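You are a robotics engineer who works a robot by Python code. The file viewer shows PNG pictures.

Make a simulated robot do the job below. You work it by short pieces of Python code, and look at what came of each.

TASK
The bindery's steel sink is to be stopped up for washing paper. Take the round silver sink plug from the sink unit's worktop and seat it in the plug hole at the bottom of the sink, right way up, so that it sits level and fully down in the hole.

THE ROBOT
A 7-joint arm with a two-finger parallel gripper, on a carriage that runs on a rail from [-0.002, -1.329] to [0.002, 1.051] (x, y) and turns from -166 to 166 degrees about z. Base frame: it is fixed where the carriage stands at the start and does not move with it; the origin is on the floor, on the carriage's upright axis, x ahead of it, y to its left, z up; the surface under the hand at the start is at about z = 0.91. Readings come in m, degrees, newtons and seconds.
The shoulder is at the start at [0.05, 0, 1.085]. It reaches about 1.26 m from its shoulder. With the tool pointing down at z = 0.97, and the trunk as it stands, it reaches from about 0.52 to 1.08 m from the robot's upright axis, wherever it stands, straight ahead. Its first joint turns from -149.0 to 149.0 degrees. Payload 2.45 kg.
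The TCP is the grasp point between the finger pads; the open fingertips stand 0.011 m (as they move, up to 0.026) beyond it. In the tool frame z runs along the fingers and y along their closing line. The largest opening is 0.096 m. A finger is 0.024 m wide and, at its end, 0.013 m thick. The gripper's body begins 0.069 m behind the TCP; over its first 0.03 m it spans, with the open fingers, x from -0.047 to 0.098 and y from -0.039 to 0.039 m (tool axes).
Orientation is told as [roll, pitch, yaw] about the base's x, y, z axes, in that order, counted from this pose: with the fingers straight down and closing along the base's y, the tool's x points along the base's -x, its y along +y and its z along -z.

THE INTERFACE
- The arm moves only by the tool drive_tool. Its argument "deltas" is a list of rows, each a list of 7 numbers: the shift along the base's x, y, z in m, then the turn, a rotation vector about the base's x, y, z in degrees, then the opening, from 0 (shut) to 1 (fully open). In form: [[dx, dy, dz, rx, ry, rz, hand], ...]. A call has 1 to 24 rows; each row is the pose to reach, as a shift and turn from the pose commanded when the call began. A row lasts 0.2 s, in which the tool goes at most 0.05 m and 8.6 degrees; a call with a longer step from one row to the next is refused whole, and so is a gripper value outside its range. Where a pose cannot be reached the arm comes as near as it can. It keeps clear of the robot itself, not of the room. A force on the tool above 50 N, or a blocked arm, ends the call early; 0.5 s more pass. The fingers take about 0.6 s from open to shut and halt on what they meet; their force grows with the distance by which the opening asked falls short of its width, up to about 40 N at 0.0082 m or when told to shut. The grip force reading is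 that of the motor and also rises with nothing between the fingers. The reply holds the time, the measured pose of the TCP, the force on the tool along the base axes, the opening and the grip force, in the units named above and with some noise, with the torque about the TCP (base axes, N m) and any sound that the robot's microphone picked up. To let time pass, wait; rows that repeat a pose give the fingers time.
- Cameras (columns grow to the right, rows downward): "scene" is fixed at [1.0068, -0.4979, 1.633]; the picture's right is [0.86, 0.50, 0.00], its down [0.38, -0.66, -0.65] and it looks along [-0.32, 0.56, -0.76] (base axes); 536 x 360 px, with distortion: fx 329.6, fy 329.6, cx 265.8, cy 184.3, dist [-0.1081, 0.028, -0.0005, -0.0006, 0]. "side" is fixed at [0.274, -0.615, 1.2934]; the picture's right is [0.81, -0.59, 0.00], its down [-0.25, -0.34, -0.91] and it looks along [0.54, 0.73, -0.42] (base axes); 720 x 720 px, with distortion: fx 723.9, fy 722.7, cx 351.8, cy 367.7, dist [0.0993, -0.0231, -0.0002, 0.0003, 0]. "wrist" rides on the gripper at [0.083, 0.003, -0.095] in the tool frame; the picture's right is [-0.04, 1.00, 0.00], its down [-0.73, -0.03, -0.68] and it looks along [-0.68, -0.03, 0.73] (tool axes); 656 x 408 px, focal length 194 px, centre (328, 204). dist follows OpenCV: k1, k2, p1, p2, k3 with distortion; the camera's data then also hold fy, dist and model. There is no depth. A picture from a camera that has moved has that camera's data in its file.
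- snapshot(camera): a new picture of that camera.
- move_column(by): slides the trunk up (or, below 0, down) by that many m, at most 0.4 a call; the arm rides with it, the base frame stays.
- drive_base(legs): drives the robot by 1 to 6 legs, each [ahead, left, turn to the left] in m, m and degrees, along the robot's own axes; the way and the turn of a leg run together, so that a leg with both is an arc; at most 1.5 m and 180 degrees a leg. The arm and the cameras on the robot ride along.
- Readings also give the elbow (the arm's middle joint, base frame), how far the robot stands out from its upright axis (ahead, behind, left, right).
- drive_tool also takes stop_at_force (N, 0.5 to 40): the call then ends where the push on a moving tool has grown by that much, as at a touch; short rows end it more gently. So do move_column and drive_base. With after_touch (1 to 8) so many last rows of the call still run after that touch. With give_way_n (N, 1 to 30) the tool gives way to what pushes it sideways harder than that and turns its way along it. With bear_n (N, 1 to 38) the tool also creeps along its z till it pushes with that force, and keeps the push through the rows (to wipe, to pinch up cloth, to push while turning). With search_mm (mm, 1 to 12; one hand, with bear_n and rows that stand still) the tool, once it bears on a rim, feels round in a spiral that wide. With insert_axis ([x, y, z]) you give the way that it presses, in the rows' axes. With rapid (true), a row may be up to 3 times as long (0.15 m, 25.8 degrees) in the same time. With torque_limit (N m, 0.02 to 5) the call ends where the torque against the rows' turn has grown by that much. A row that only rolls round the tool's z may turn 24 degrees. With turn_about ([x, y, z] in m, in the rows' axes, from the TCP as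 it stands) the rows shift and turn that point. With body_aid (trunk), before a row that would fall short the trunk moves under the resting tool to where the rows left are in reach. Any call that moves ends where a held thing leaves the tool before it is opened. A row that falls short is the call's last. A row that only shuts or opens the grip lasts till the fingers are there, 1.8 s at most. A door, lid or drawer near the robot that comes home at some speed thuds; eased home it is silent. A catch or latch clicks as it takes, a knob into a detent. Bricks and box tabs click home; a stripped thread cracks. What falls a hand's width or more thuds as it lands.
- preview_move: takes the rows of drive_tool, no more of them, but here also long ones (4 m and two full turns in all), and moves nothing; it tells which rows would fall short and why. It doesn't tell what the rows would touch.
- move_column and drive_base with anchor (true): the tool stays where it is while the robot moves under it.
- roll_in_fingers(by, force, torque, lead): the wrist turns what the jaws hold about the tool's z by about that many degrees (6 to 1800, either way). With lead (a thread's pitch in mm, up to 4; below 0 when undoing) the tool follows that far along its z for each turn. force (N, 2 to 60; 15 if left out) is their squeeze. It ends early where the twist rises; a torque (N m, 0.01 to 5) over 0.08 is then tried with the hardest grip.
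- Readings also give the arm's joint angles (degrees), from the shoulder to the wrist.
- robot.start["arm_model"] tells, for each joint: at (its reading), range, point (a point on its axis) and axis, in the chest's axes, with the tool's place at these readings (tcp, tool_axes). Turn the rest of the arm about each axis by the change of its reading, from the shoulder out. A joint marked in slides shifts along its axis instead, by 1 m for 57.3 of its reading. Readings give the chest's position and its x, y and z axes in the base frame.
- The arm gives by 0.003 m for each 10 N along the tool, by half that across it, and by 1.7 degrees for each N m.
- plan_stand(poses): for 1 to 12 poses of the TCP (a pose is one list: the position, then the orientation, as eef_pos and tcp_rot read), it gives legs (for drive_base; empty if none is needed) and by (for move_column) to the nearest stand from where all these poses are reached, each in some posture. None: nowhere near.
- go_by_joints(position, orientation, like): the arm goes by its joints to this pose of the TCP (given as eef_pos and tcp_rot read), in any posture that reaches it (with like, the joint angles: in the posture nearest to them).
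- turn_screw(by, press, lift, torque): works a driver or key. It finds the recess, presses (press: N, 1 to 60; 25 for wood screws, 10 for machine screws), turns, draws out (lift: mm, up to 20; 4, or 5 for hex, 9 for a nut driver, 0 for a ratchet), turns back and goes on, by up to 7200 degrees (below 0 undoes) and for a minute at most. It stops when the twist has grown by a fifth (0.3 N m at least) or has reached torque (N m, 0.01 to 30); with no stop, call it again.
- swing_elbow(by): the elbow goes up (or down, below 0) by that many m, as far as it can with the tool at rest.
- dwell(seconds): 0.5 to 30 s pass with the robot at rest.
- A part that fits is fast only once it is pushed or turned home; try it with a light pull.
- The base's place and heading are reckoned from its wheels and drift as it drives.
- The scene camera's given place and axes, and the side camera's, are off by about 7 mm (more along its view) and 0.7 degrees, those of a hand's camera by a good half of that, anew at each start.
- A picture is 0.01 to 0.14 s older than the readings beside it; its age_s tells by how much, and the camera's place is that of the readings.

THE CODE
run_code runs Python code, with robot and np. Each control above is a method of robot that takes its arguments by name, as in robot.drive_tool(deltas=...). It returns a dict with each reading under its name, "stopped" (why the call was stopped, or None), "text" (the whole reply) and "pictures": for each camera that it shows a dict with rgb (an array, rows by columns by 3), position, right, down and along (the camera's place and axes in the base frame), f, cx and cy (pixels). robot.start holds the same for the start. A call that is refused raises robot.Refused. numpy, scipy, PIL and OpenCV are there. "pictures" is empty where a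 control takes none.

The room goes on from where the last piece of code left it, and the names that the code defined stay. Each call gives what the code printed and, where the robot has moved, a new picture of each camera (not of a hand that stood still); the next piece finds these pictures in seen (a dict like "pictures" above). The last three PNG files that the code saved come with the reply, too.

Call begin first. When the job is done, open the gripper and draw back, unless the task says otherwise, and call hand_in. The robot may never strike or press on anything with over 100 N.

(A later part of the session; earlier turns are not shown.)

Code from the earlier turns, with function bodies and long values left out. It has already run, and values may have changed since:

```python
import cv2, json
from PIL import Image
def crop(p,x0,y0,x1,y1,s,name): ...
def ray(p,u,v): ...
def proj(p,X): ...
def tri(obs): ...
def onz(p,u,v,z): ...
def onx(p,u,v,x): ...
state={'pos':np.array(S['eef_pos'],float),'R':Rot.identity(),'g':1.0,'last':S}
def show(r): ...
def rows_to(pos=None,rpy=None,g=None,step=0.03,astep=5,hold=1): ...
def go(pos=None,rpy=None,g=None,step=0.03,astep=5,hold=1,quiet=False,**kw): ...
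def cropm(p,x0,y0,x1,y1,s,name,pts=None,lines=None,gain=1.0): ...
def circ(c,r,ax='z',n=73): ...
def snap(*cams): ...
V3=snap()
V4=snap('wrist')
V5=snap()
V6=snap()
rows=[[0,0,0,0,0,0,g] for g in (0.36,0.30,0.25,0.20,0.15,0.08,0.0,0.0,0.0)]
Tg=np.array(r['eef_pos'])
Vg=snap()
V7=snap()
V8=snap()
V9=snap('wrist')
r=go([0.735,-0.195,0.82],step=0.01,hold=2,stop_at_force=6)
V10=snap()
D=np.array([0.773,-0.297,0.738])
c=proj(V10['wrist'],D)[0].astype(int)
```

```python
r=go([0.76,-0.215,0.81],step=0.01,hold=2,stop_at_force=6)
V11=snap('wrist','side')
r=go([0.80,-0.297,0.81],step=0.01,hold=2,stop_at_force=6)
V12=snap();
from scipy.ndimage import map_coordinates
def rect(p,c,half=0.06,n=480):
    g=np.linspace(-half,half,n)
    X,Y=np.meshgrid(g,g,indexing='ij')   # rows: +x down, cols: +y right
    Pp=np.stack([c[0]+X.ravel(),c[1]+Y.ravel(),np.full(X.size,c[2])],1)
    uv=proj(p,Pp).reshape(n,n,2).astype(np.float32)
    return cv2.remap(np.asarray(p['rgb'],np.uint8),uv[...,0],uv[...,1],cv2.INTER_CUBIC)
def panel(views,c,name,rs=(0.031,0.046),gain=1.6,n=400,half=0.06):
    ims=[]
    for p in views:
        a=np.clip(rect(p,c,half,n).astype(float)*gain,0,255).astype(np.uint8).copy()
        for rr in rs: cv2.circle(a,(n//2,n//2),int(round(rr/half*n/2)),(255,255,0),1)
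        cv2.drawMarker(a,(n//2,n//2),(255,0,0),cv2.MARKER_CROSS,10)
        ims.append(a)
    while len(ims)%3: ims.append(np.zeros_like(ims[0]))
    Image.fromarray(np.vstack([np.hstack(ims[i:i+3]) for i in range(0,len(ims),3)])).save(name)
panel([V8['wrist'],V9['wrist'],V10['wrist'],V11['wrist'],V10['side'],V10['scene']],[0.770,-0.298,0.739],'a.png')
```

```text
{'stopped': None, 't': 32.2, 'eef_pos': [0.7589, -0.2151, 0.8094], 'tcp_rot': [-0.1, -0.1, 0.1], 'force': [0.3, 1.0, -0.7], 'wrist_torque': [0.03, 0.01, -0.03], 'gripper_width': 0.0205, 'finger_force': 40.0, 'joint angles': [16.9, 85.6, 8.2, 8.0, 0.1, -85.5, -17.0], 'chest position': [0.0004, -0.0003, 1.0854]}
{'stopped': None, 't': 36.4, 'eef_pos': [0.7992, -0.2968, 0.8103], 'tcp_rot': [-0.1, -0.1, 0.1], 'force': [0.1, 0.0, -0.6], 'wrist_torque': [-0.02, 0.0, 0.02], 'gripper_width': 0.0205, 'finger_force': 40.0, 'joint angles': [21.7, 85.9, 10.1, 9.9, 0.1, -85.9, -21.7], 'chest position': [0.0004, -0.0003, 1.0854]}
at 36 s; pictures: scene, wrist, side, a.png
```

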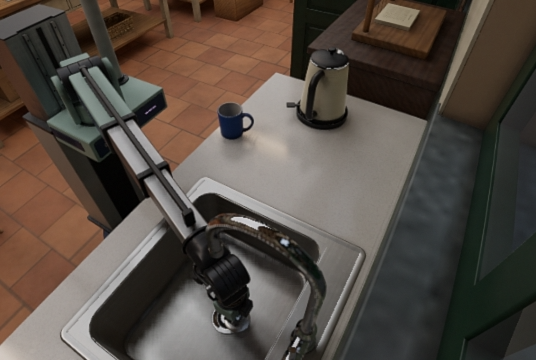

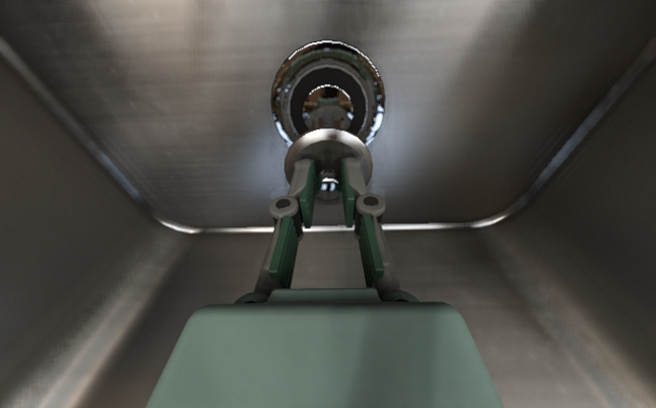

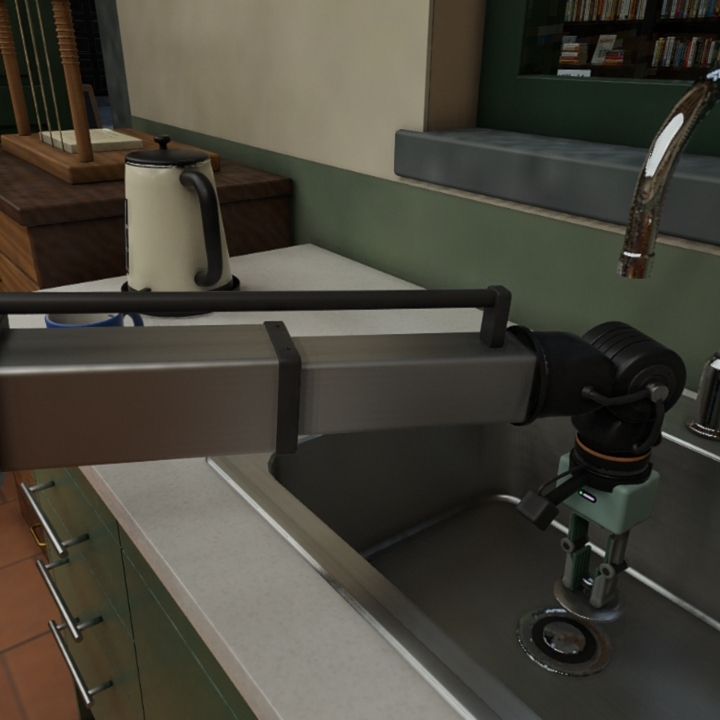

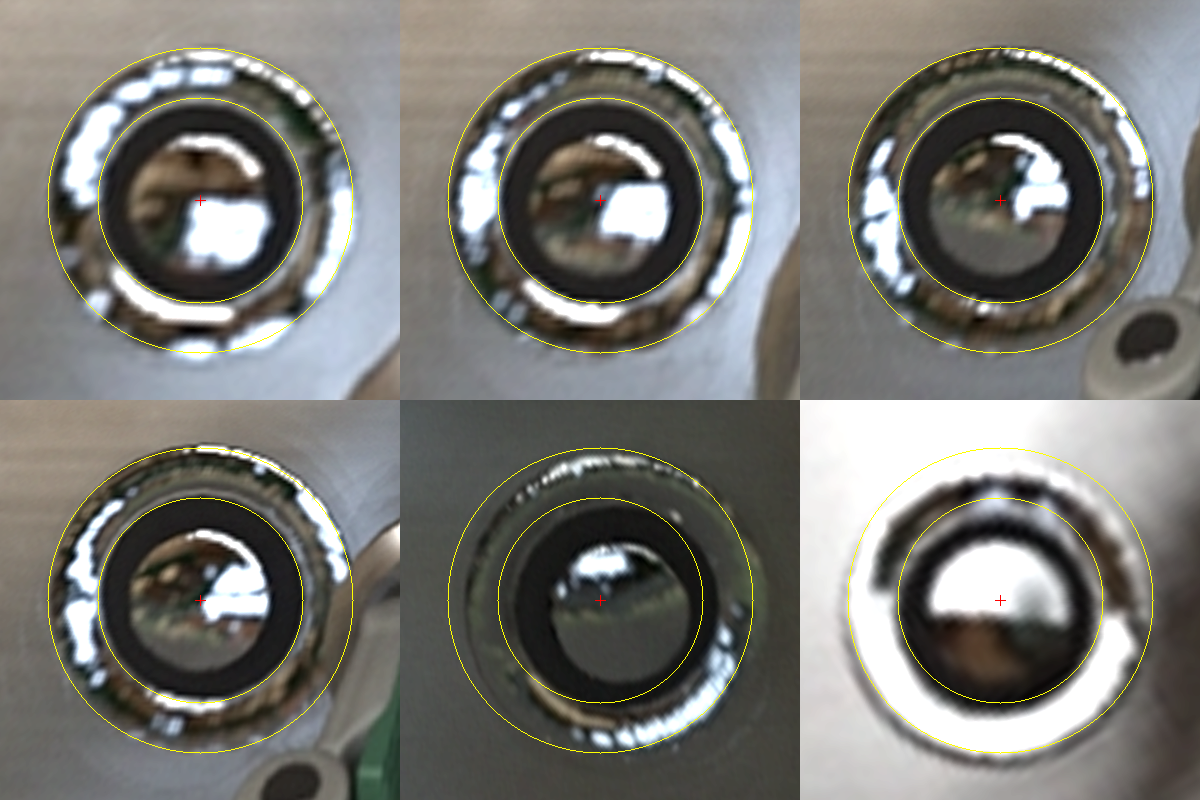

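```python
T12=np.array(r['eef_pos'])
panel([V4['wrist'],V5['wrist'],V6['wrist'],Vg['wrist'],V3['wrist'],V5['side']],[0.9645,0.079,0.9125],'a.png',rs=(0.034,),half=0.05,gain=1.4)
panel([V12['wrist'],V12['side'],V12['scene']],[0.770,-0.298,0.739],'b.png')
off=np.array([0.9645,0.079,0.9125])-Tg;print(off)
panel([V12['wrist'],V12['side'],V12['scene']],T12+off,'c.png',rs=(0.034,),half=0.05)
```

```text
[ 0.0019 -0.0004 -0.032 ]
at 36 s; pictures: a.png, b.png, c.png
```

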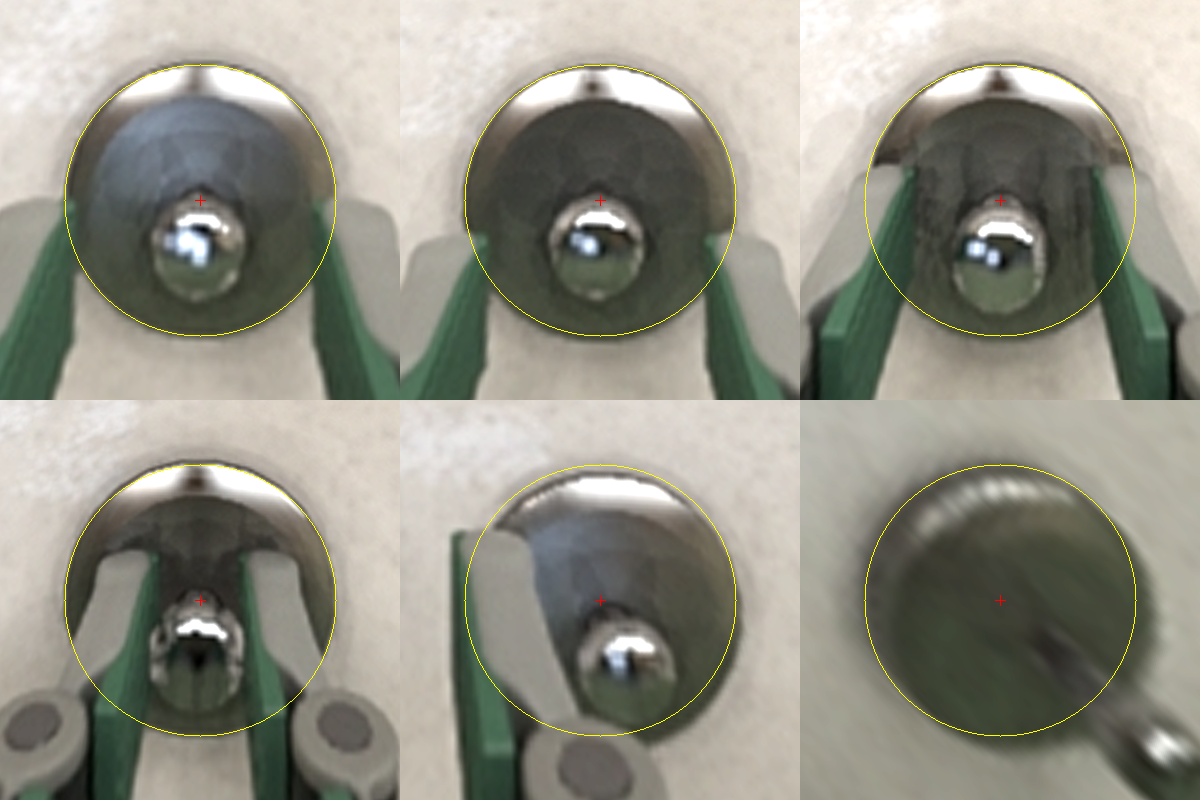

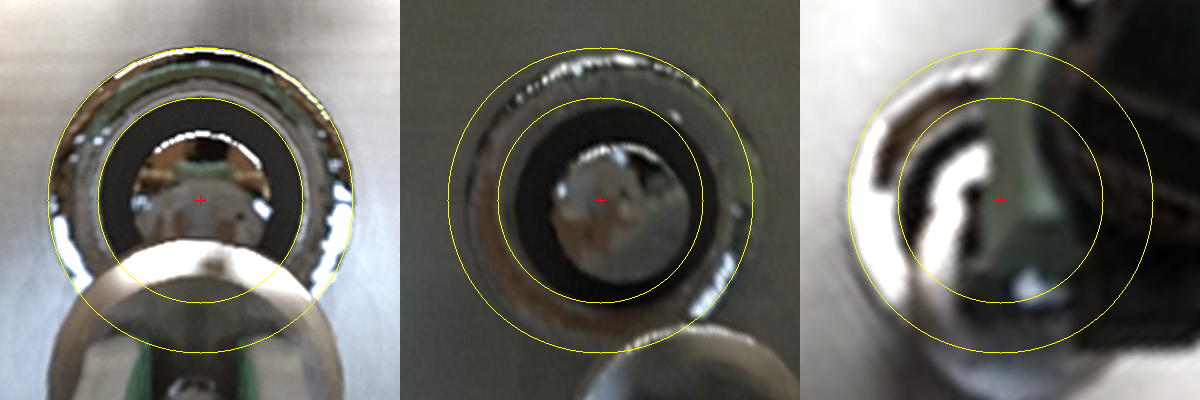

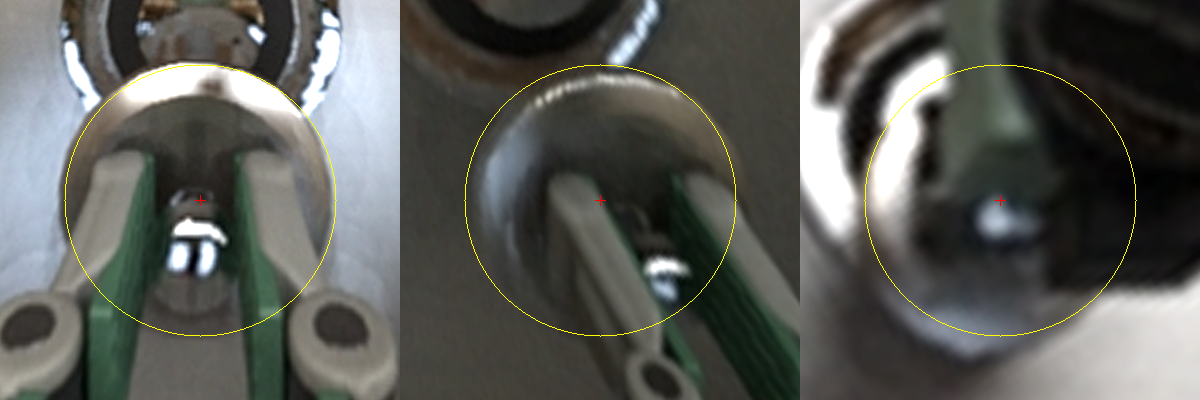

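```python
off=np.array([0.0012,-0.0012,-0.032]);D=np.array([0.770,-0.298,0.739])
r=go([0.7688,-0.2968,0.80],step=0.008,hold=2,stop_at_force=4)
r=go([0.7688,-0.2968,0.785],step=0.004,hold=3,stop_at_force=3);print(r['text'])
V13=snap();T13=np.array(r['eef_pos'])
panel([V13['wrist'],V13['side'],V13['scene']],D,'a.png')
panel([V13['wrist'],V13['side'],V13['scene']],T13+off,'b.png',rs=(0.034,))
cropm(V13['side'],500,560,630,700,7,'c.png',gain=2)
```

```text
{'stopped': None, 't': 38.3, 'eef_pos': [0.7675, -0.2958, 0.801], 'tcp_rot': [-0.1, -0.1, 0.1], 'force': [-0.1, -0.2, -0.5], 'wrist_torque': [-0.06, 0.01, 0.01], 'gripper_width': 0.0205, 'finger_force': 39.6, 'joint angles': [22.5, 85.1, 9.3, 9.1, 0.1, -85.0, -22.5], 'chest position': [0.0004, -0.0003, 1.0854]}
{'stopped': None, 't': 39.9, 'eef_pos': [0.767, -0.2969, 0.7861], 'tcp_rot': [-0.1, -0.1, 0.1], 'force': [0.2, 0.0, -0.4], 'wrist_torque': [-0.02, 0.02, -0.03], 'gripper_width': 0.0205, 'finger_force': 40.1, 'joint angles': [22.5, 83.9, 9.3, 9.1, 0.1, -83.9, -22.6], 'chest position': [0.0004, -0.0003, 1.0854]}
t: 39.9
eef_pos: [0.767, -0.2969, 0.7861]
tcp_rot: [-0.1, -0.1, 0.1]
force: [0.2, 0.0, -0.4]
mean force: [0.17, -0.02, -0.66]
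wrist_torque: [-0.02, 0.02, -0.03]
gripper_width: 0.0205
finger_force: 40.1
joint angles: [22.5, 83.9, 9.3, 9.1, 0.1, -83.9, -22.6]
elbow: [0.6762, -0.2553, 1.0144]
joints allow a turn about the tool's z of: [190.0, -150.0]
trunk travel left (down, up): [-0.59, 0.12]
robot x, y, heading: [0.0008, -0.0005, -0.1]
stands out: [0.816, 0.267, 1.261, 1.539]
chest position: [0.0004, -0.0003, 1.0854]
chest axes: [[1.0, 0.0, 0.0], [0.0, 1.0, 0.0], [0.0, 0.0, 1.0]]
at 40 s; pictures: scene, wrist, side, a.png, b.png, c.png
```

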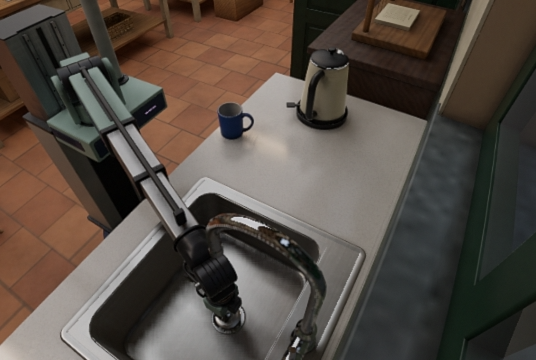

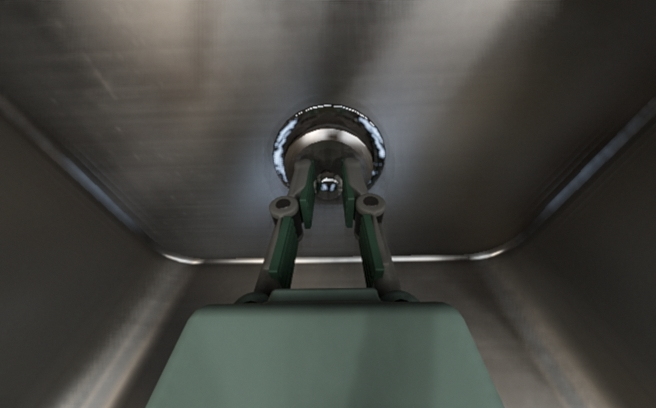

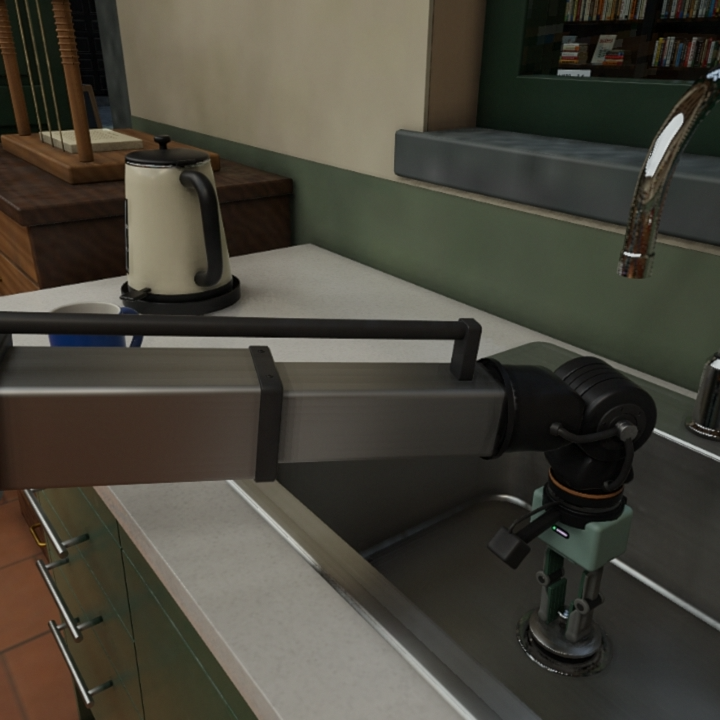

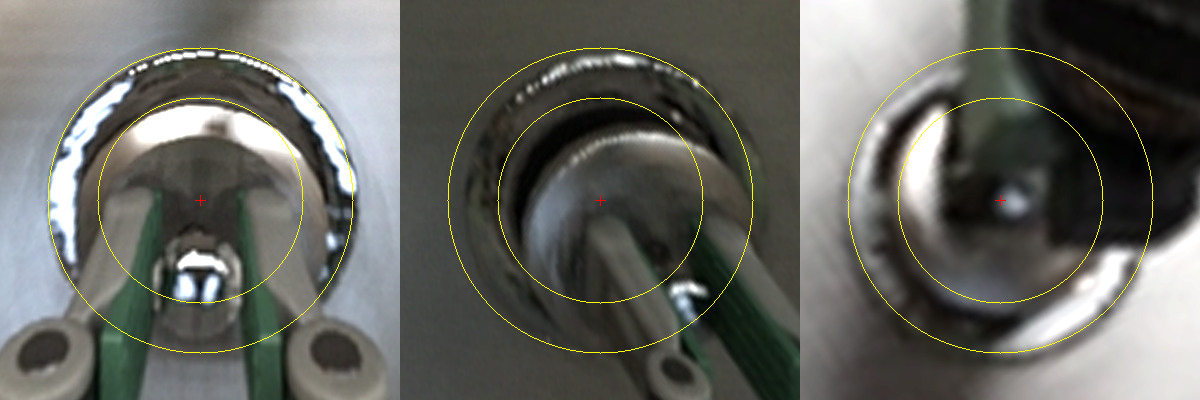

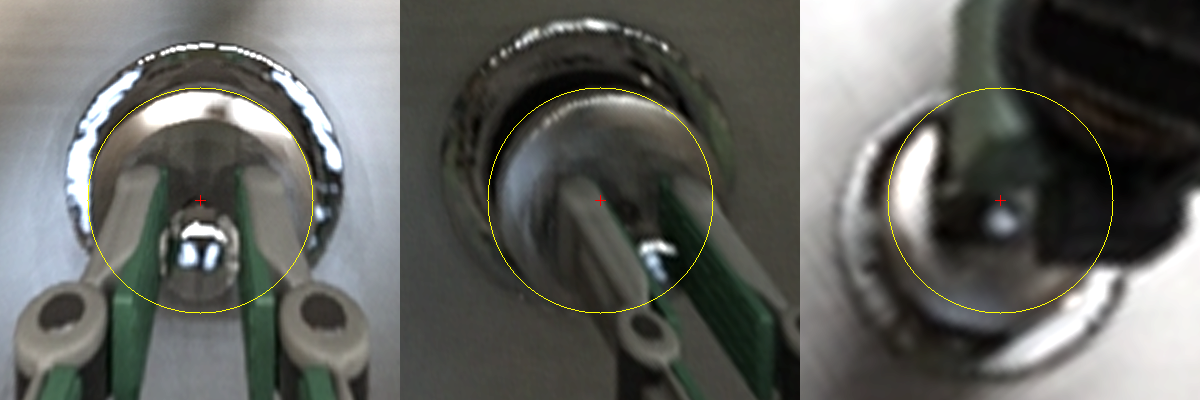

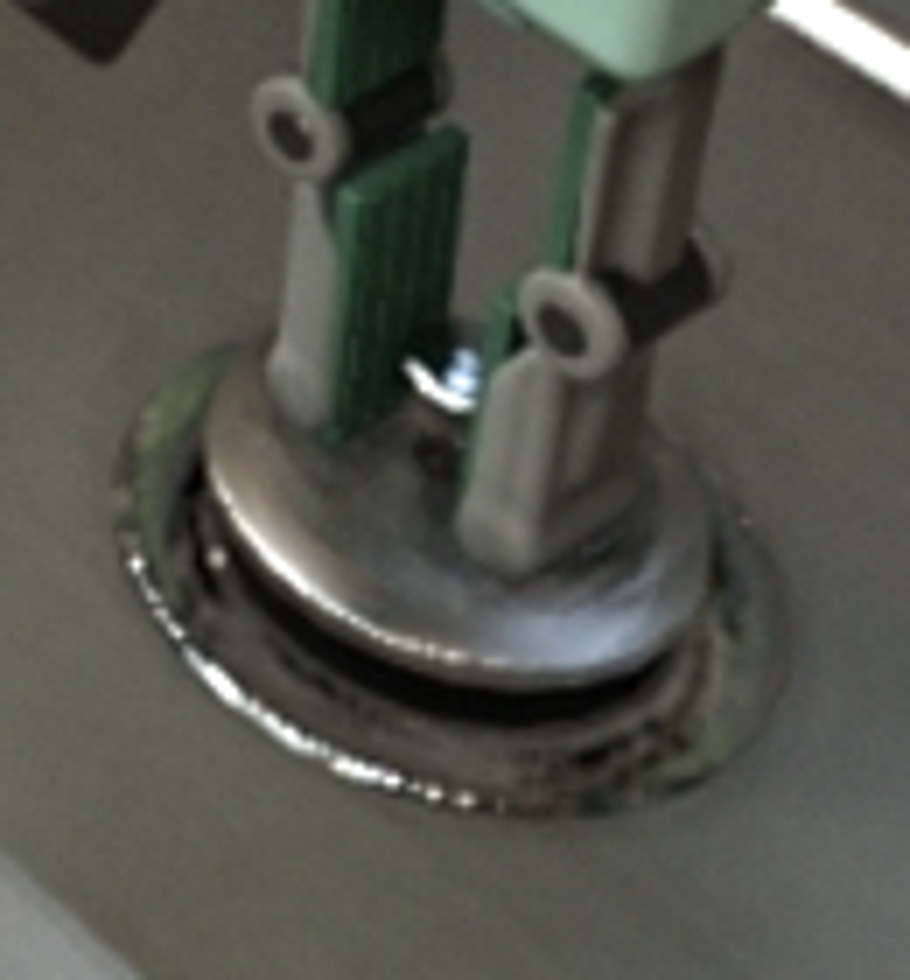

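```python
r=go([0.7698,-0.2968,0.781],step=0.002,hold=2,stop_at_force=3)
r=go([0.7698,-0.2968,0.760],step=0.001,hold=1,stop_at_force=3);print(r['text'])
r=robot.dwell(seconds=1);print(r['text'])
V14=snap();T14=np.array(r['eef_pos'])
panel([V14['wrist'],V14['side'],V14['scene']],D,'a.png',rs=(0.034,0.046))
cropm(V14['wrist'],255,100,405,230,6,'b.png',gain=1.5)
cropm(V14['side'],500,560,630,700,7,'c.png',gain=2)
```

```text
{'stopped': None, 't': 41.1, 'eef_pos': [0.7682, -0.2959, 0.7818], 'tcp_rot': [-0.1, -0.1, 0.1], 'force': [-0.3, -0.6, 0.2], 'wrist_torque': [0.01, -0.01, 0.0], 'gripper_width': 0.0205, 'finger_force': 40.3, 'joint angles': [22.5, 83.7, 9.3, 9.1, 0.1, -83.6, -22.5], 'chest position': [0.0004, -0.0003, 1.0854]}
!! t: 43.9
eef_pos: [0.7698, -0.2968, 0.7739]
tcp_rot: [-0.1, -0.1, 0.1]
force: [-0.7, 0.1, 0.7]
wrist_torque: [-0.02, 0.0, -0.03]
gripper_width: 0.0205
finger_force: 39.9
joint angles: [22.4, 83.2, 9.4, 9.2, 0.1, -83.1, -22.5]
elbow: [0.6757, -0.2592, 1.0038]
joints allow a turn about the tool's z of: [190.0, -150.0]
trunk travel left (down, up): [-0.59, 0.12]
robot x, y, heading: [0.0008, -0.0005, -0.1]
stands out: [0.818, 0.267, 1.261, 1.539]
chest position: [0.0004, -0.0003, 1.0854]
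chest axes: [[1.0, 0.0, 0.0], [0.0, 1.0, 0.0], [0.0, 0.0, 1.0]]
stopped in row 11: the force on the tool changed by as much as was asked; the commanded pose now lies on the row's line, as far along as the tool got
t: 43.9
eef_pos: [0.7698, -0.2968, 0.7739]
tcp_rot: [-0.1, -0.1, 0.1]
force: [-0.7, 0.1, 0.7]
wrist_torque: [-0.02, 0.0, -0.03]
gripper_width: 0.0205
finger_force: 39.9
joint angles: [22.4, 83.2, 9.4, 9.2, 0.1, -83.1, -22.5]
elbow: [0.6757, -0.2592, 1.0038]
joints allow a turn about the tool's z of: [190.0, -150.0]
trunk travel left (down, up): [-0.59, 0.12]
robot x, y, heading: [0.0008, -0.0005, -0.1]
stands out: [0.818, 0.267, 1.261, 1.539]
chest position: [0.0004, -0.0003, 1.0854]
chest axes: [[1.0, 0.0, 0.0], [0.0, 1.0, 0.0], [0.0, 0.0, 1.0]]
stopped in row 11: the force on the tool changed by as much as was asked; the commanded pose now lies on the row's line, as far along as the tool got
t: 44.9
eef_pos: [0.7698, -0.2968, 0.7739]
tcp_rot: [-0.1, -0.1, 0.1]
force: [0.0, 0.3, -0.4]
mean force: [-0.01, 0.12, 0.08]
wrist_torque: [-0.04, -0.02, 0.0]
gripper_width: 0.0205
finger_force: 40.1
joint angles: [22.4, 83.2, 9.4, 9.2, 0.1, -83.1, -22.5]
elbow: [0.6757, -0.2592, 1.0038]
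trunk travel left (down, up): [-0.59, 0.12]
robot x, y, heading: [0.0008, -0.0005, -0.1]
stands out: [0.818, 0.267, 1.261, 1.539]
chest position: [0.0004, -0.0003, 1.0854]
chest axes: [[1.0, 0.0, 0.0], [0.0, 1.0, 0.0], [0.0, 0.0, 1.0]]
at 45 s; pictures: scene, wrist, side, a.png, b.png, c.png
```

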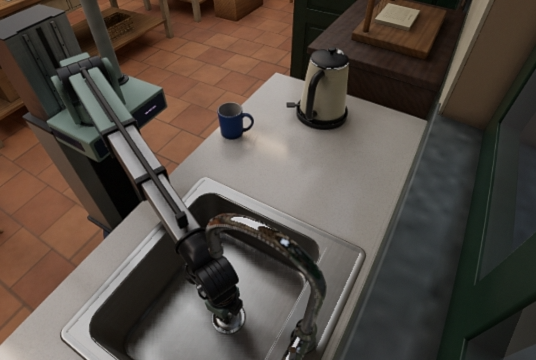

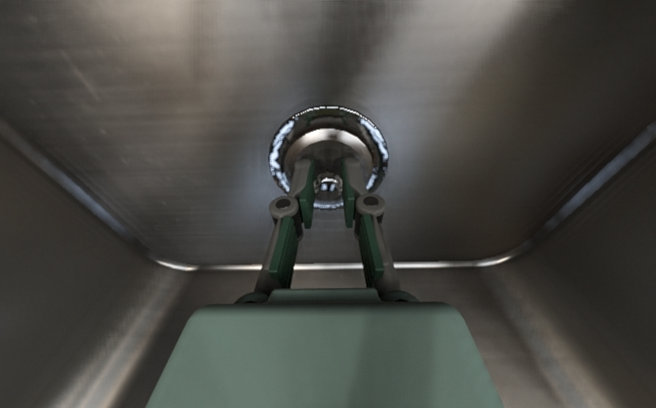

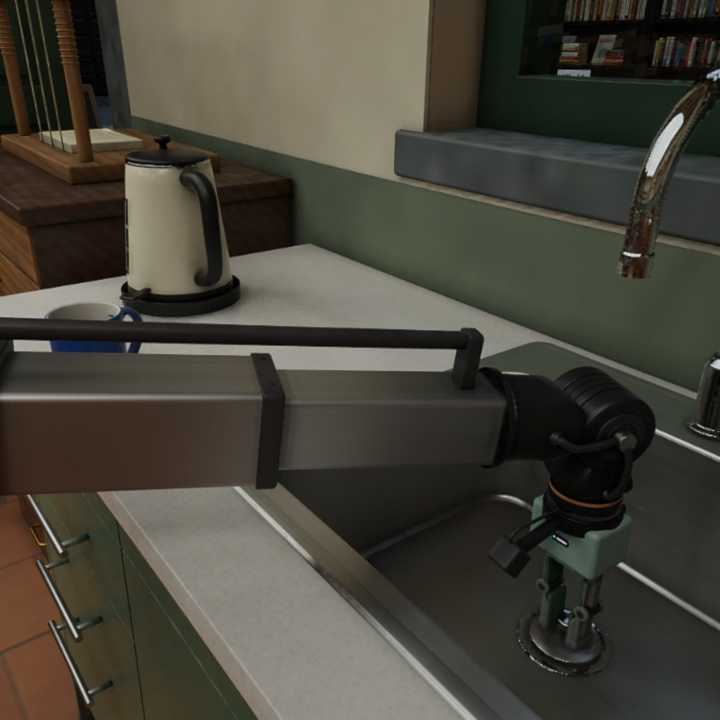

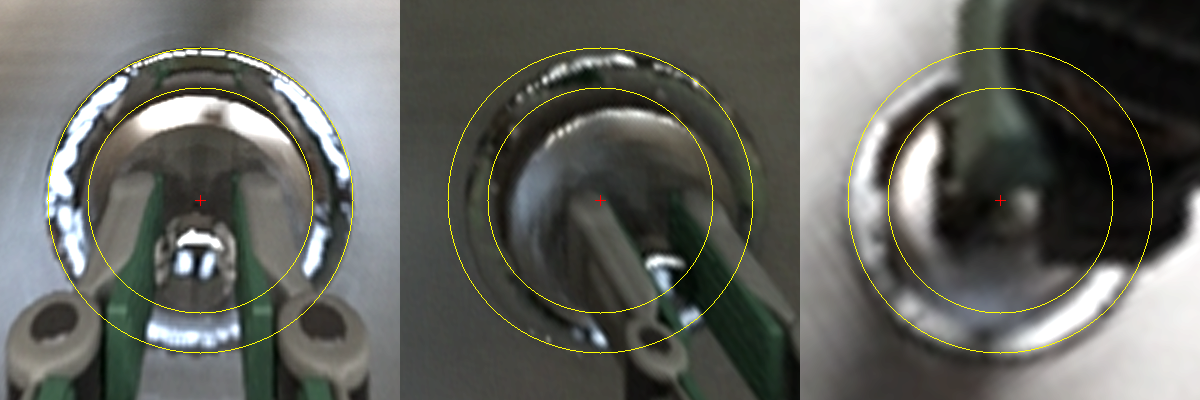

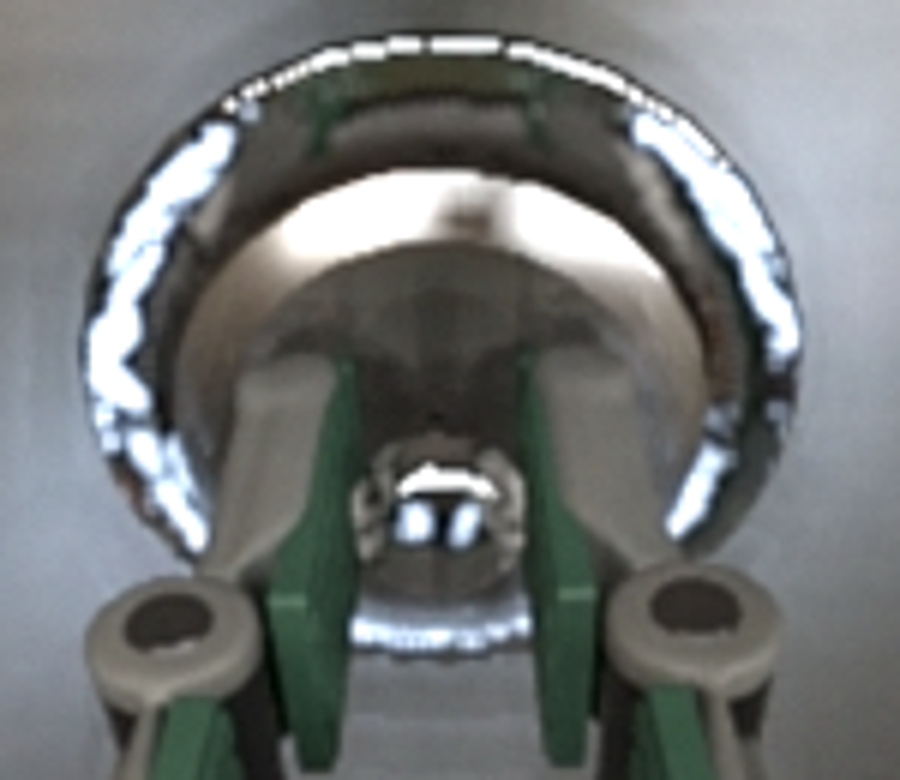

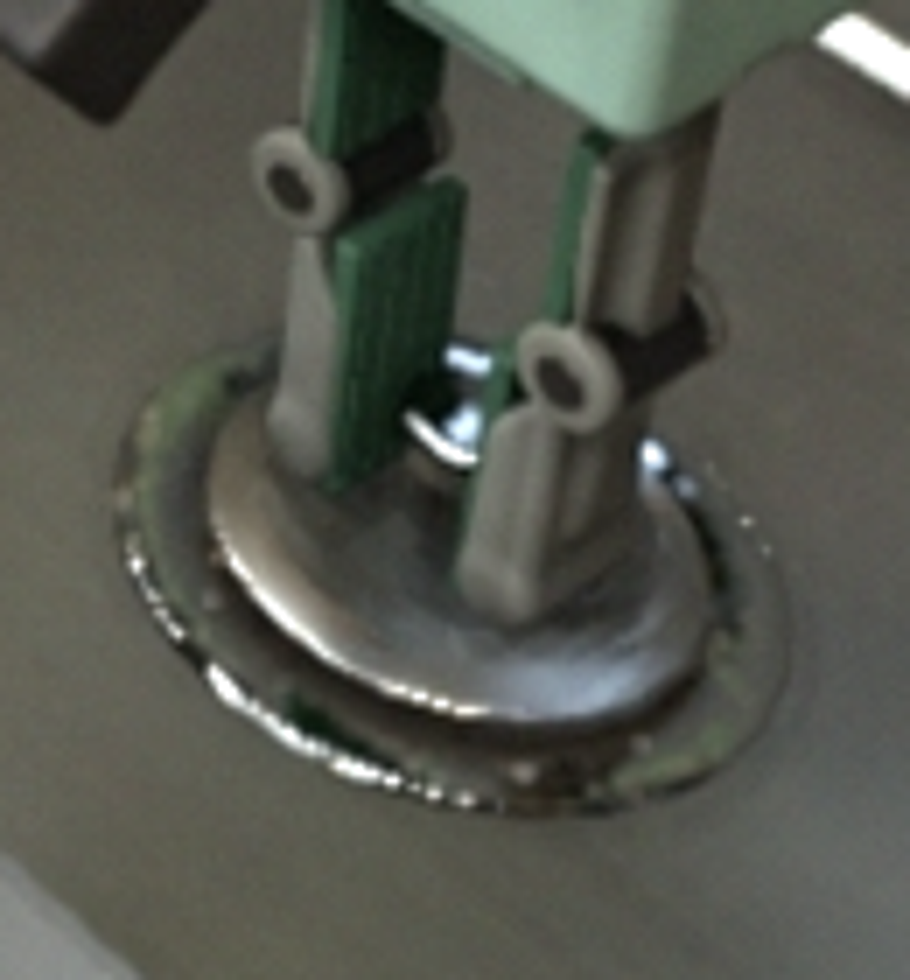

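```python
def mf(r):
    import re
    m=re.search(r'mean force: \[(.*?)\]',r['text'])
    return np.array([float(x) for x in m.group(1).split(',')]) if m else np.array(r['force'])
def step(d,hold=3,**kw):
    g=state['g']
    r=robot.drive_tool(deltas=[[float(d[0]),float(d[1]),float(d[2]),0,0,0,g]]*(hold+1),**kw)
    print(np.round(d,4),r['eef_pos'],r['tcp_rot'],mf(r),r['wrist_torque'],r['gripper_width'],r['stopped'],[l for l in r['text'].split('\n') if 'sound' in l or 'heard' in l])
    return r
for i in range(4):
    r=step([0,0,-0.001],stop_at_force=10)
    if mf(r)[2]>9: break
```

```text
[ 0.     0.    -0.001] [0.7695, -0.2965, 0.7739] [-0.1, -0.1, 0.1] [ 0.97 -1.59  2.86] [-0.03, 0.0, -0.04] 0.0205 None []
[ 0.     0.    -0.001] [0.7695, -0.2964, 0.7739] [-0.1, -0.1, 0.1] [ 0.41 -0.55  6.53] [-0.03, 0.01, 0.0] 0.0205 None []
[ 0.     0.    -0.001] [0.7694, -0.2964, 0.7739] [0.0, -0.3, 0.1] [ 0.46 -0.53  6.96] [-0.01, -0.01, -0.02] 0.0205 None []
[ 0.     0.    -0.001] [0.7694, -0.2963, 0.7739] [0.0, -0.3, 0.1] [ 0.78 -0.66  8.8 ] [-0.01, 0.02, 0.0] 0.0205 None []
at 49 s; pictures: scene, wrist, side
```

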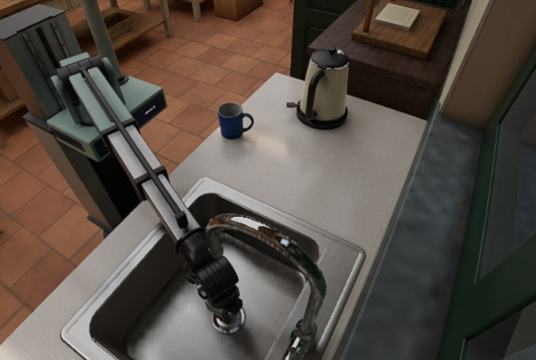

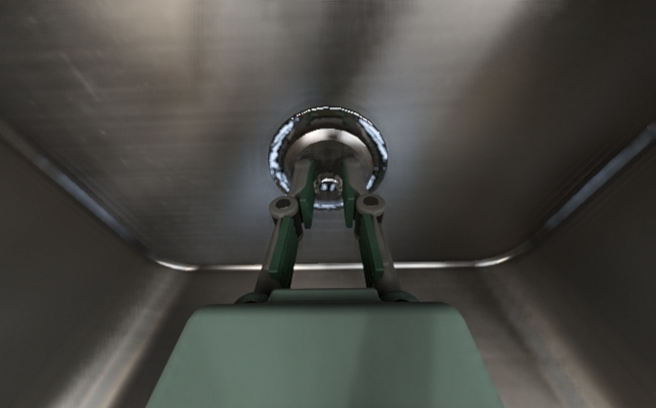

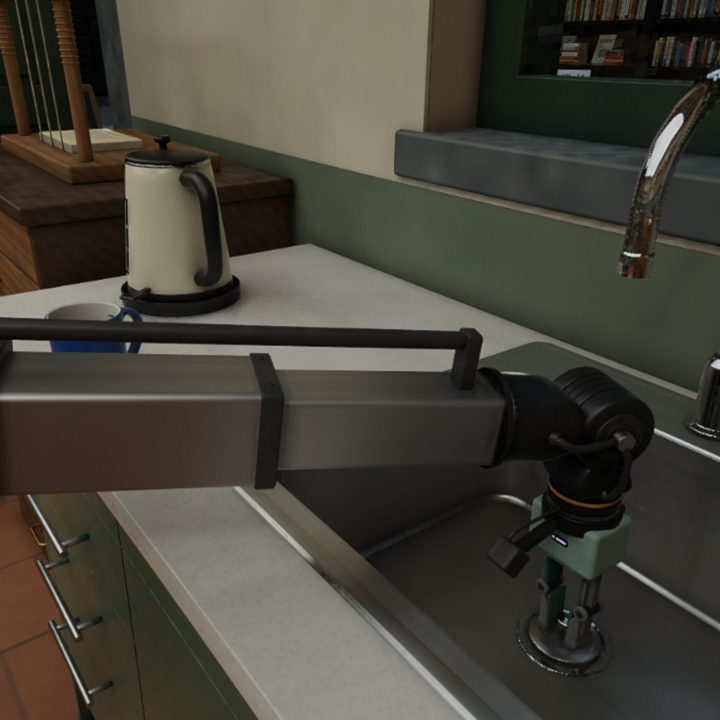

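```python
r=step([0,0,0.003])
def probe(u,n=5,lim=3.0):
    u=np.array(u,float);k=0
    for i in range(n):
        r=step(u*0.001,hold=2);k+=1
        f=mf(r)
        if -f@u>lim: break
    r=step(-u*0.001*k,hold=2);print('--')
    return r
r=probe([1,0,0]);r=probe([-1,0,0])
```

```text
[0.    0.    0.003] [0.7694, -0.2963, 0.7739] [0.0, -0.2, 0.1] [ 0.38 -0.59  3.03] [0.01, -0.03, 0.0] 0.0205 None []
[0.001 0.    0.   ] [0.7694, -0.2963, 0.7739] [0.0, -0.2, 0.1] [ 0.95 -0.12  2.7 ] [0.0, -0.06, 0.0] 0.0205 None []
[0.001 0.    0.   ] [0.769, -0.2961, 0.7771] [0.0, -0.2, 0.0] [-1.73 -0.99  2.72] [-0.01, -0.04, -0.02] 0.0205 None []
[0.001 0.    0.   ] [0.7722, -0.2956, 0.7759] [0.0, -0.2, 0.1] [-1.66  0.29  2.5 ] [0.01, 0.0, -0.02] 0.0205 None []
[0.001 0.    0.   ] [0.7721, -0.2971, 0.7761] [0.0, -0.2, 0.1] [-1.89  0.08  2.69] [-0.01, 0.05, -0.02] 0.0205 None []
[0.001 0.    0.   ] [0.7723, -0.296, 0.7752] [0.0, -0.2, 0.1] [-1.48  0.55  1.66] [0.01, 0.04, -0.01] 0.0205 None []
[-0.005 -0.    -0.   ] [0.7711, -0.2968, 0.7754] [0.0, -0.3, 0.1] [ 1.44 -0.31  2.71] [0.0, 0.02, -0.02] 0.0205 None []
--
[-0.001  0.     0.   ] [0.7697, -0.2972, 0.7753] [0.0, -0.3, 0.1] [ 2.08 -0.36  2.35] [0.0, -0.04, -0.05] 0.0205 None []
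[-0.001  0.     0.   ] [0.7673, -0.2955, 0.7754] [0.0, -0.3, 0.1] [2.51 0.24 2.43] [0.0, -0.02, 0.01] 0.0205 None []
[-0.001  0.     0.   ] [0.7661, -0.2961, 0.7746] [0.0, -0.3, 0.1] [2.41 0.23 2.72] [0.01, 0.0, 0.0] 0.0205 None []
[-0.001  0.     0.   ] [0.7658, -0.2961, 0.7746] [0.0, -0.3, 0.1] [ 2.97 -0.9   4.99] [-0.02, 0.0, -0.03] 0.0205 None []
[-0.001  0.     0.   ] [0.7656, -0.2964, 0.7741] [0.0, -0.4, 0.1] [3.27 0.2  5.51] [-0.04, -0.05, -0.01] 0.0205 None []
[ 0.005 -0.    -0.   ] [0.7675, -0.296, 0.7755] [0.0, -0.2, 0.1] [-1.78 -0.09  3.22] [-0.03, -0.03, 0.01] 0.0205 None []
--
at 58 s; pictures: scene, wrist, side
```

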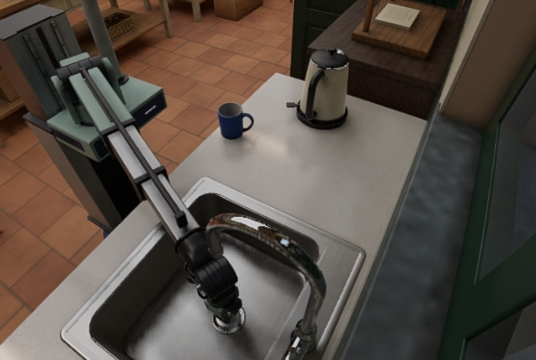

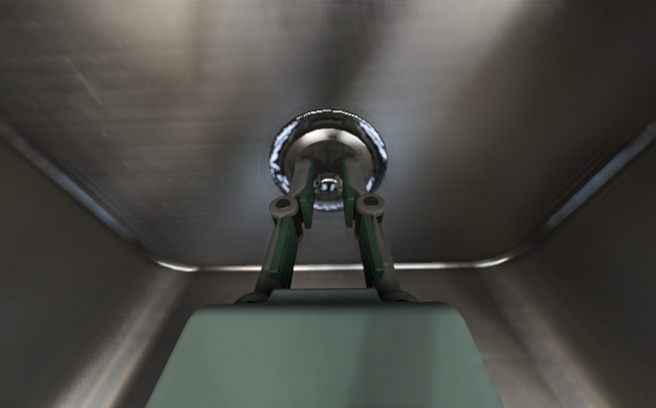

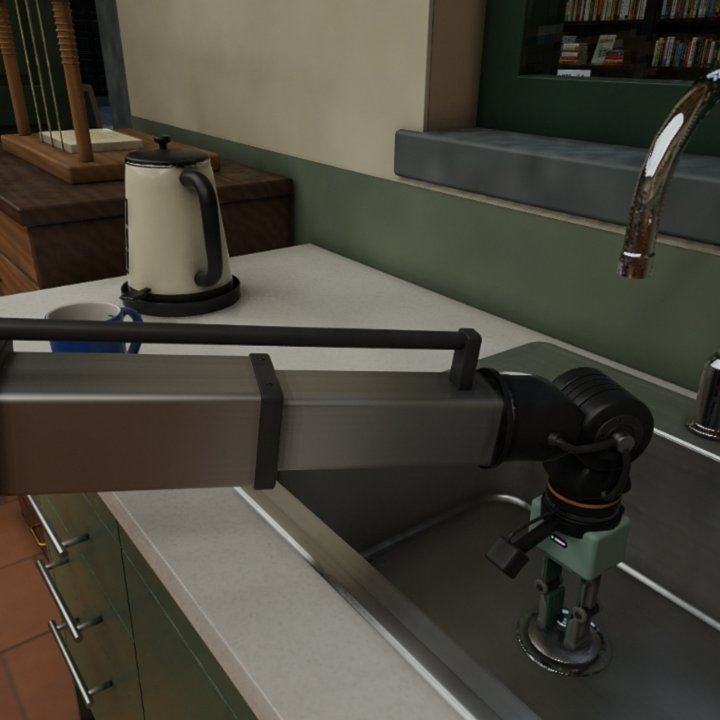

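```python
def probe(u,n=9):
    u=np.array(u,float);k=0
    for i in range(n):
        r=step(u*0.001,hold=3);k+=1
        f=mf(r)
        if -f@u>4.5 or f[2]>6.5: break
    V=snap('wrist')['wrist']
    r=step(-u*0.001*k,hold=3);print('-- k',k)
    return V
Pa=probe([1,0,0]);Pb=probe([0,1,0]);Pc=probe([0,-1,0]);Pd=probe([-1,0,0])
V15=snap('wrist')
panel([Pa,Pb,Pc,Pd,V15['wrist'],V14['wrist']],D,'a.png',rs=(0.034,0.046))
```

```text
[0.001 0.    0.   ] [0.7701, -0.2975, 0.7766] [0.0, -0.2, 0.1] [-1.8   0.42  2.66] [0.02, 0.01, 0.02] 0.0205 None []
[0.001 0.    0.   ] [0.7704, -0.2976, 0.7766] [0.0, -0.2, 0.1] [-2.54  0.86  4.86] [-0.01, -0.02, 0.02] 0.0205 None []
[0.001 0.    0.   ] [0.7722, -0.2979, 0.7761] [0.0, -0.2, 0.1] [-1.84 -0.53  3.32] [0.0, 0.05, -0.01] 0.0205 None []
[0.001 0.    0.   ] [0.7713, -0.2969, 0.7757] [0.0, -0.2, 0.1] [-1.5  -0.05  2.78] [0.03, 0.01, 0.04] 0.0205 None []
[0.001 0.    0.   ] [0.7735, -0.2967, 0.7752] [0.0, -0.2, 0.1] [-1.68 -0.09  2.79] [0.01, 0.02, 0.01] 0.0205 None []
[0.001 0.    0.   ] [0.7737, -0.2966, 0.7752] [0.0, -0.2, 0.1] [-1.84 -0.79  2.83] [-0.02, 0.03, 0.04] 0.0205 None []
[0.001 0.    0.   ] [0.7754, -0.2966, 0.7762] [0.0, -0.2, 0.1] [-1.93 -0.77  2.84] [-0.04, 0.0, 0.02] 0.0205 None []
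[0.001 0.    0.   ] [0.7765, -0.2951, 0.7763] [0.0, -0.2, 0.1] [-1.96  0.24  2.61] [0.01, 0.02, -0.02] 0.0205 None []
[0.001 0.    0.   ] [0.7771, -0.2978, 0.7751] [0.0, -0.2, 0.1] [-1.98  0.49  2.55] [0.0, -0.01, -0.01] 0.0205 None []
[-0.009 -0.    -0.   ] [0.7697, -0.2954, 0.7758] [0.0, -0.3, 0.1] [ 1.83 -0.15  2.7 ] [-0.02, -0.02, 0.01] 0.0205 None []
-- k 9
[0.    0.001 0.   ] [0.7695, -0.2953, 0.7758] [0.0, -0.3, 0.1] [ 1.08 -1.74  2.74] [0.03, 0.0, -0.03] 0.0205 None []
[0.    0.001 0.   ] [0.7688, -0.2952, 0.7748] [0.0, -0.3, 0.0] [ 0.99 -1.82  2.99] [-0.03, -0.02, 0.01] 0.0205 None []
[0.    0.001 0.   ] [0.7689, -0.2947, 0.7748] [0.0, -0.3, 0.0] [-0.1  -1.95  3.01] [0.01, -0.02, -0.02] 0.0205 None []
[0.    0.001 0.   ] [0.7692, -0.2934, 0.7755] [0.0, -0.3, 0.0] [ 0.33 -2.    2.98] [-0.01, -0.04, -0.05] 0.0205 None []
[0.    0.001 0.   ] [0.7692, -0.293, 0.7755] [0.0, -0.2, 0.0] [-0.52 -2.5   2.96] [-0.02, -0.03, 0.0] 0.0205 None []
[0.    0.001 0.   ] [0.7695, -0.2916, 0.7755] [0.0, -0.3, 0.0] [ 0.25 -1.77  3.29] [-0.04, -0.04, -0.01] 0.0205 None []
[0.    0.001 0.   ] [0.7681, -0.2896, 0.7759] [0.0, -0.2, 0.0] [-0.37 -1.96  3.14] [0.0, -0.06, -0.03] 0.0205 None []
[0.    0.001 0.   ] [0.7681, -0.2906, 0.7747] [0.0, -0.2, 0.0] [ 0.07 -1.96  3.12] [0.01, -0.03, -0.01] 0.0205 None []
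[0.    0.001 0.   ] [0.7697, -0.2874, 0.775] [0.0, -0.2, 0.0] [ 0.54 -1.75  2.61] [0.0, -0.01, -0.04] 0.0205 None []
[-0.    -0.009 -0.   ] [0.7686, -0.2936, 0.775] [0.1, -0.2, 0.1] [-0.18  2.9   5.01] [-0.01, -0.06, -0.04] 0.0205 None []
-- k 9
[ 0.    -0.001  0.   ] [0.7675, -0.2967, 0.7753] [0.1, -0.2, 0.1] [-0.35  1.71  3.  ] [0.0, -0.01, 0.02] 0.0205 None []
[ 0.    -0.001  0.   ] [0.7674, -0.2969, 0.7753] [0.1, -0.2, 0.1] [0.4  2.   2.63] [0.03, -0.01, 0.0] 0.0205 None []
[ 0.    -0.001  0.   ] [0.7693, -0.2967, 0.776] [0.1, -0.2, 0.1] [0.17 2.07 2.64] [-0.02, -0.05, 0.01] 0.0205 None []
[ 0.    -0.001  0.   ] [0.7689, -0.299, 0.7749] [0.1, -0.2, 0.1] [-0.12  2.26  2.68] [-0.03, -0.03, 0.02] 0.0205 None []
[ 0.    -0.001  0.   ] [0.7681, -0.2998, 0.7758] [0.1, -0.2, 0.1] [-0.16  2.04  3.24] [-0.02, -0.04, -0.01] 0.0205 None []
[ 0.    -0.001  0.   ] [0.7681, -0.3, 0.7758] [0.1, -0.2, 0.1] [0.08 1.74 2.86] [0.03, -0.04, 0.02] 0.0205 None []
[ 0.    -0.001  0.   ] [0.7687, -0.302, 0.7758] [0.1, -0.2, 0.1] [-0.14  1.86  2.85] [0.04, -0.02, 0.0] 0.0205 None []
[ 0.    -0.001  0.   ] [0.7685, -0.303, 0.7748] [0.1, -0.2, 0.1] [-0.18  2.12  2.99] [0.0, -0.03, 0.0] 0.0205 None []
[ 0.    -0.001  0.   ] [0.7692, -0.3038, 0.7759] [0.1, -0.2, 0.1] [0.06 1.91 2.6 ] [0.02, -0.01, -0.03] 0.0205 None []
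[-0.     0.009 -0.   ] [0.7704, -0.2989, 0.7755] [0.0, -0.2, 0.1] [-0.38 -1.8   2.68] [0.0, 0.0, -0.01] 0.0205 None []
-- k 9
[-0.001  0.     0.   ] [0.7698, -0.2965, 0.7761] [0.0, -0.2, 0.1] [ 1.15 -1.58  2.84] [0.0, 0.03, -0.02] 0.0205 None []
[-0.001  0.     0.   ] [0.7697, -0.2963, 0.7761] [0.0, -0.2, 0.1] [ 1.15 -1.14  2.98] [-0.01, -0.01, -0.02] 0.0201 None []
[-0.001  0.     0.   ] [0.7674, -0.2971, 0.7761] [0.0, -0.3, 0.1] [ 2.63 -0.91  4.54] [0.02, -0.06, -0.02] 0.0201 None []
[-0.001  0.     0.   ] [0.7671, -0.2952, 0.7755] [0.0, -0.3, 0.1] [ 2.32 -0.53  3.03] [0.02, -0.03, 0.01] 0.0201 None []
[-0.001  0.     0.   ] [0.7651, -0.2951, 0.776] [0.0, -0.3, 0.1] [1.8  0.41 2.92] [-0.01, -0.02, 0.01] 0.0201 None []
[-0.001  0.     0.   ] [0.7649, -0.2952, 0.776] [0.0, -0.3, 0.1] [1.87 0.68 2.65] [0.02, -0.05, 0.02] 0.0201 None []
[-0.001  0.     0.   ] [0.7629, -0.2967, 0.775] [0.1, -0.3, 0.1] [3.07 1.66 5.02] [0.02, -0.03, 0.01] 0.0201 None []
[-0.001  0.     0.   ] [0.7633, -0.2965, 0.7749] [0.0, -0.4, 0.1] [3.39 0.31 5.27] [0.03, -0.01, 0.03] 0.0201 None []
[-0.001  0.     0.   ] [0.7608, -0.2963, 0.7755] [0.0, -0.4, 0.1] [3.13 0.11 5.17] [-0.03, -0.05, 0.0] 0.0201 None []
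[ 0.009 -0.    -0.   ] [0.7675, -0.2968, 0.7751] [0.0, -0.2, 0.1] [-2.43 -0.07  2.78] [0.0, 0.0, 0.0] 0.0201 None []
-- k 9
at 94 s; pictures: scene, wrist, side, a.png
```

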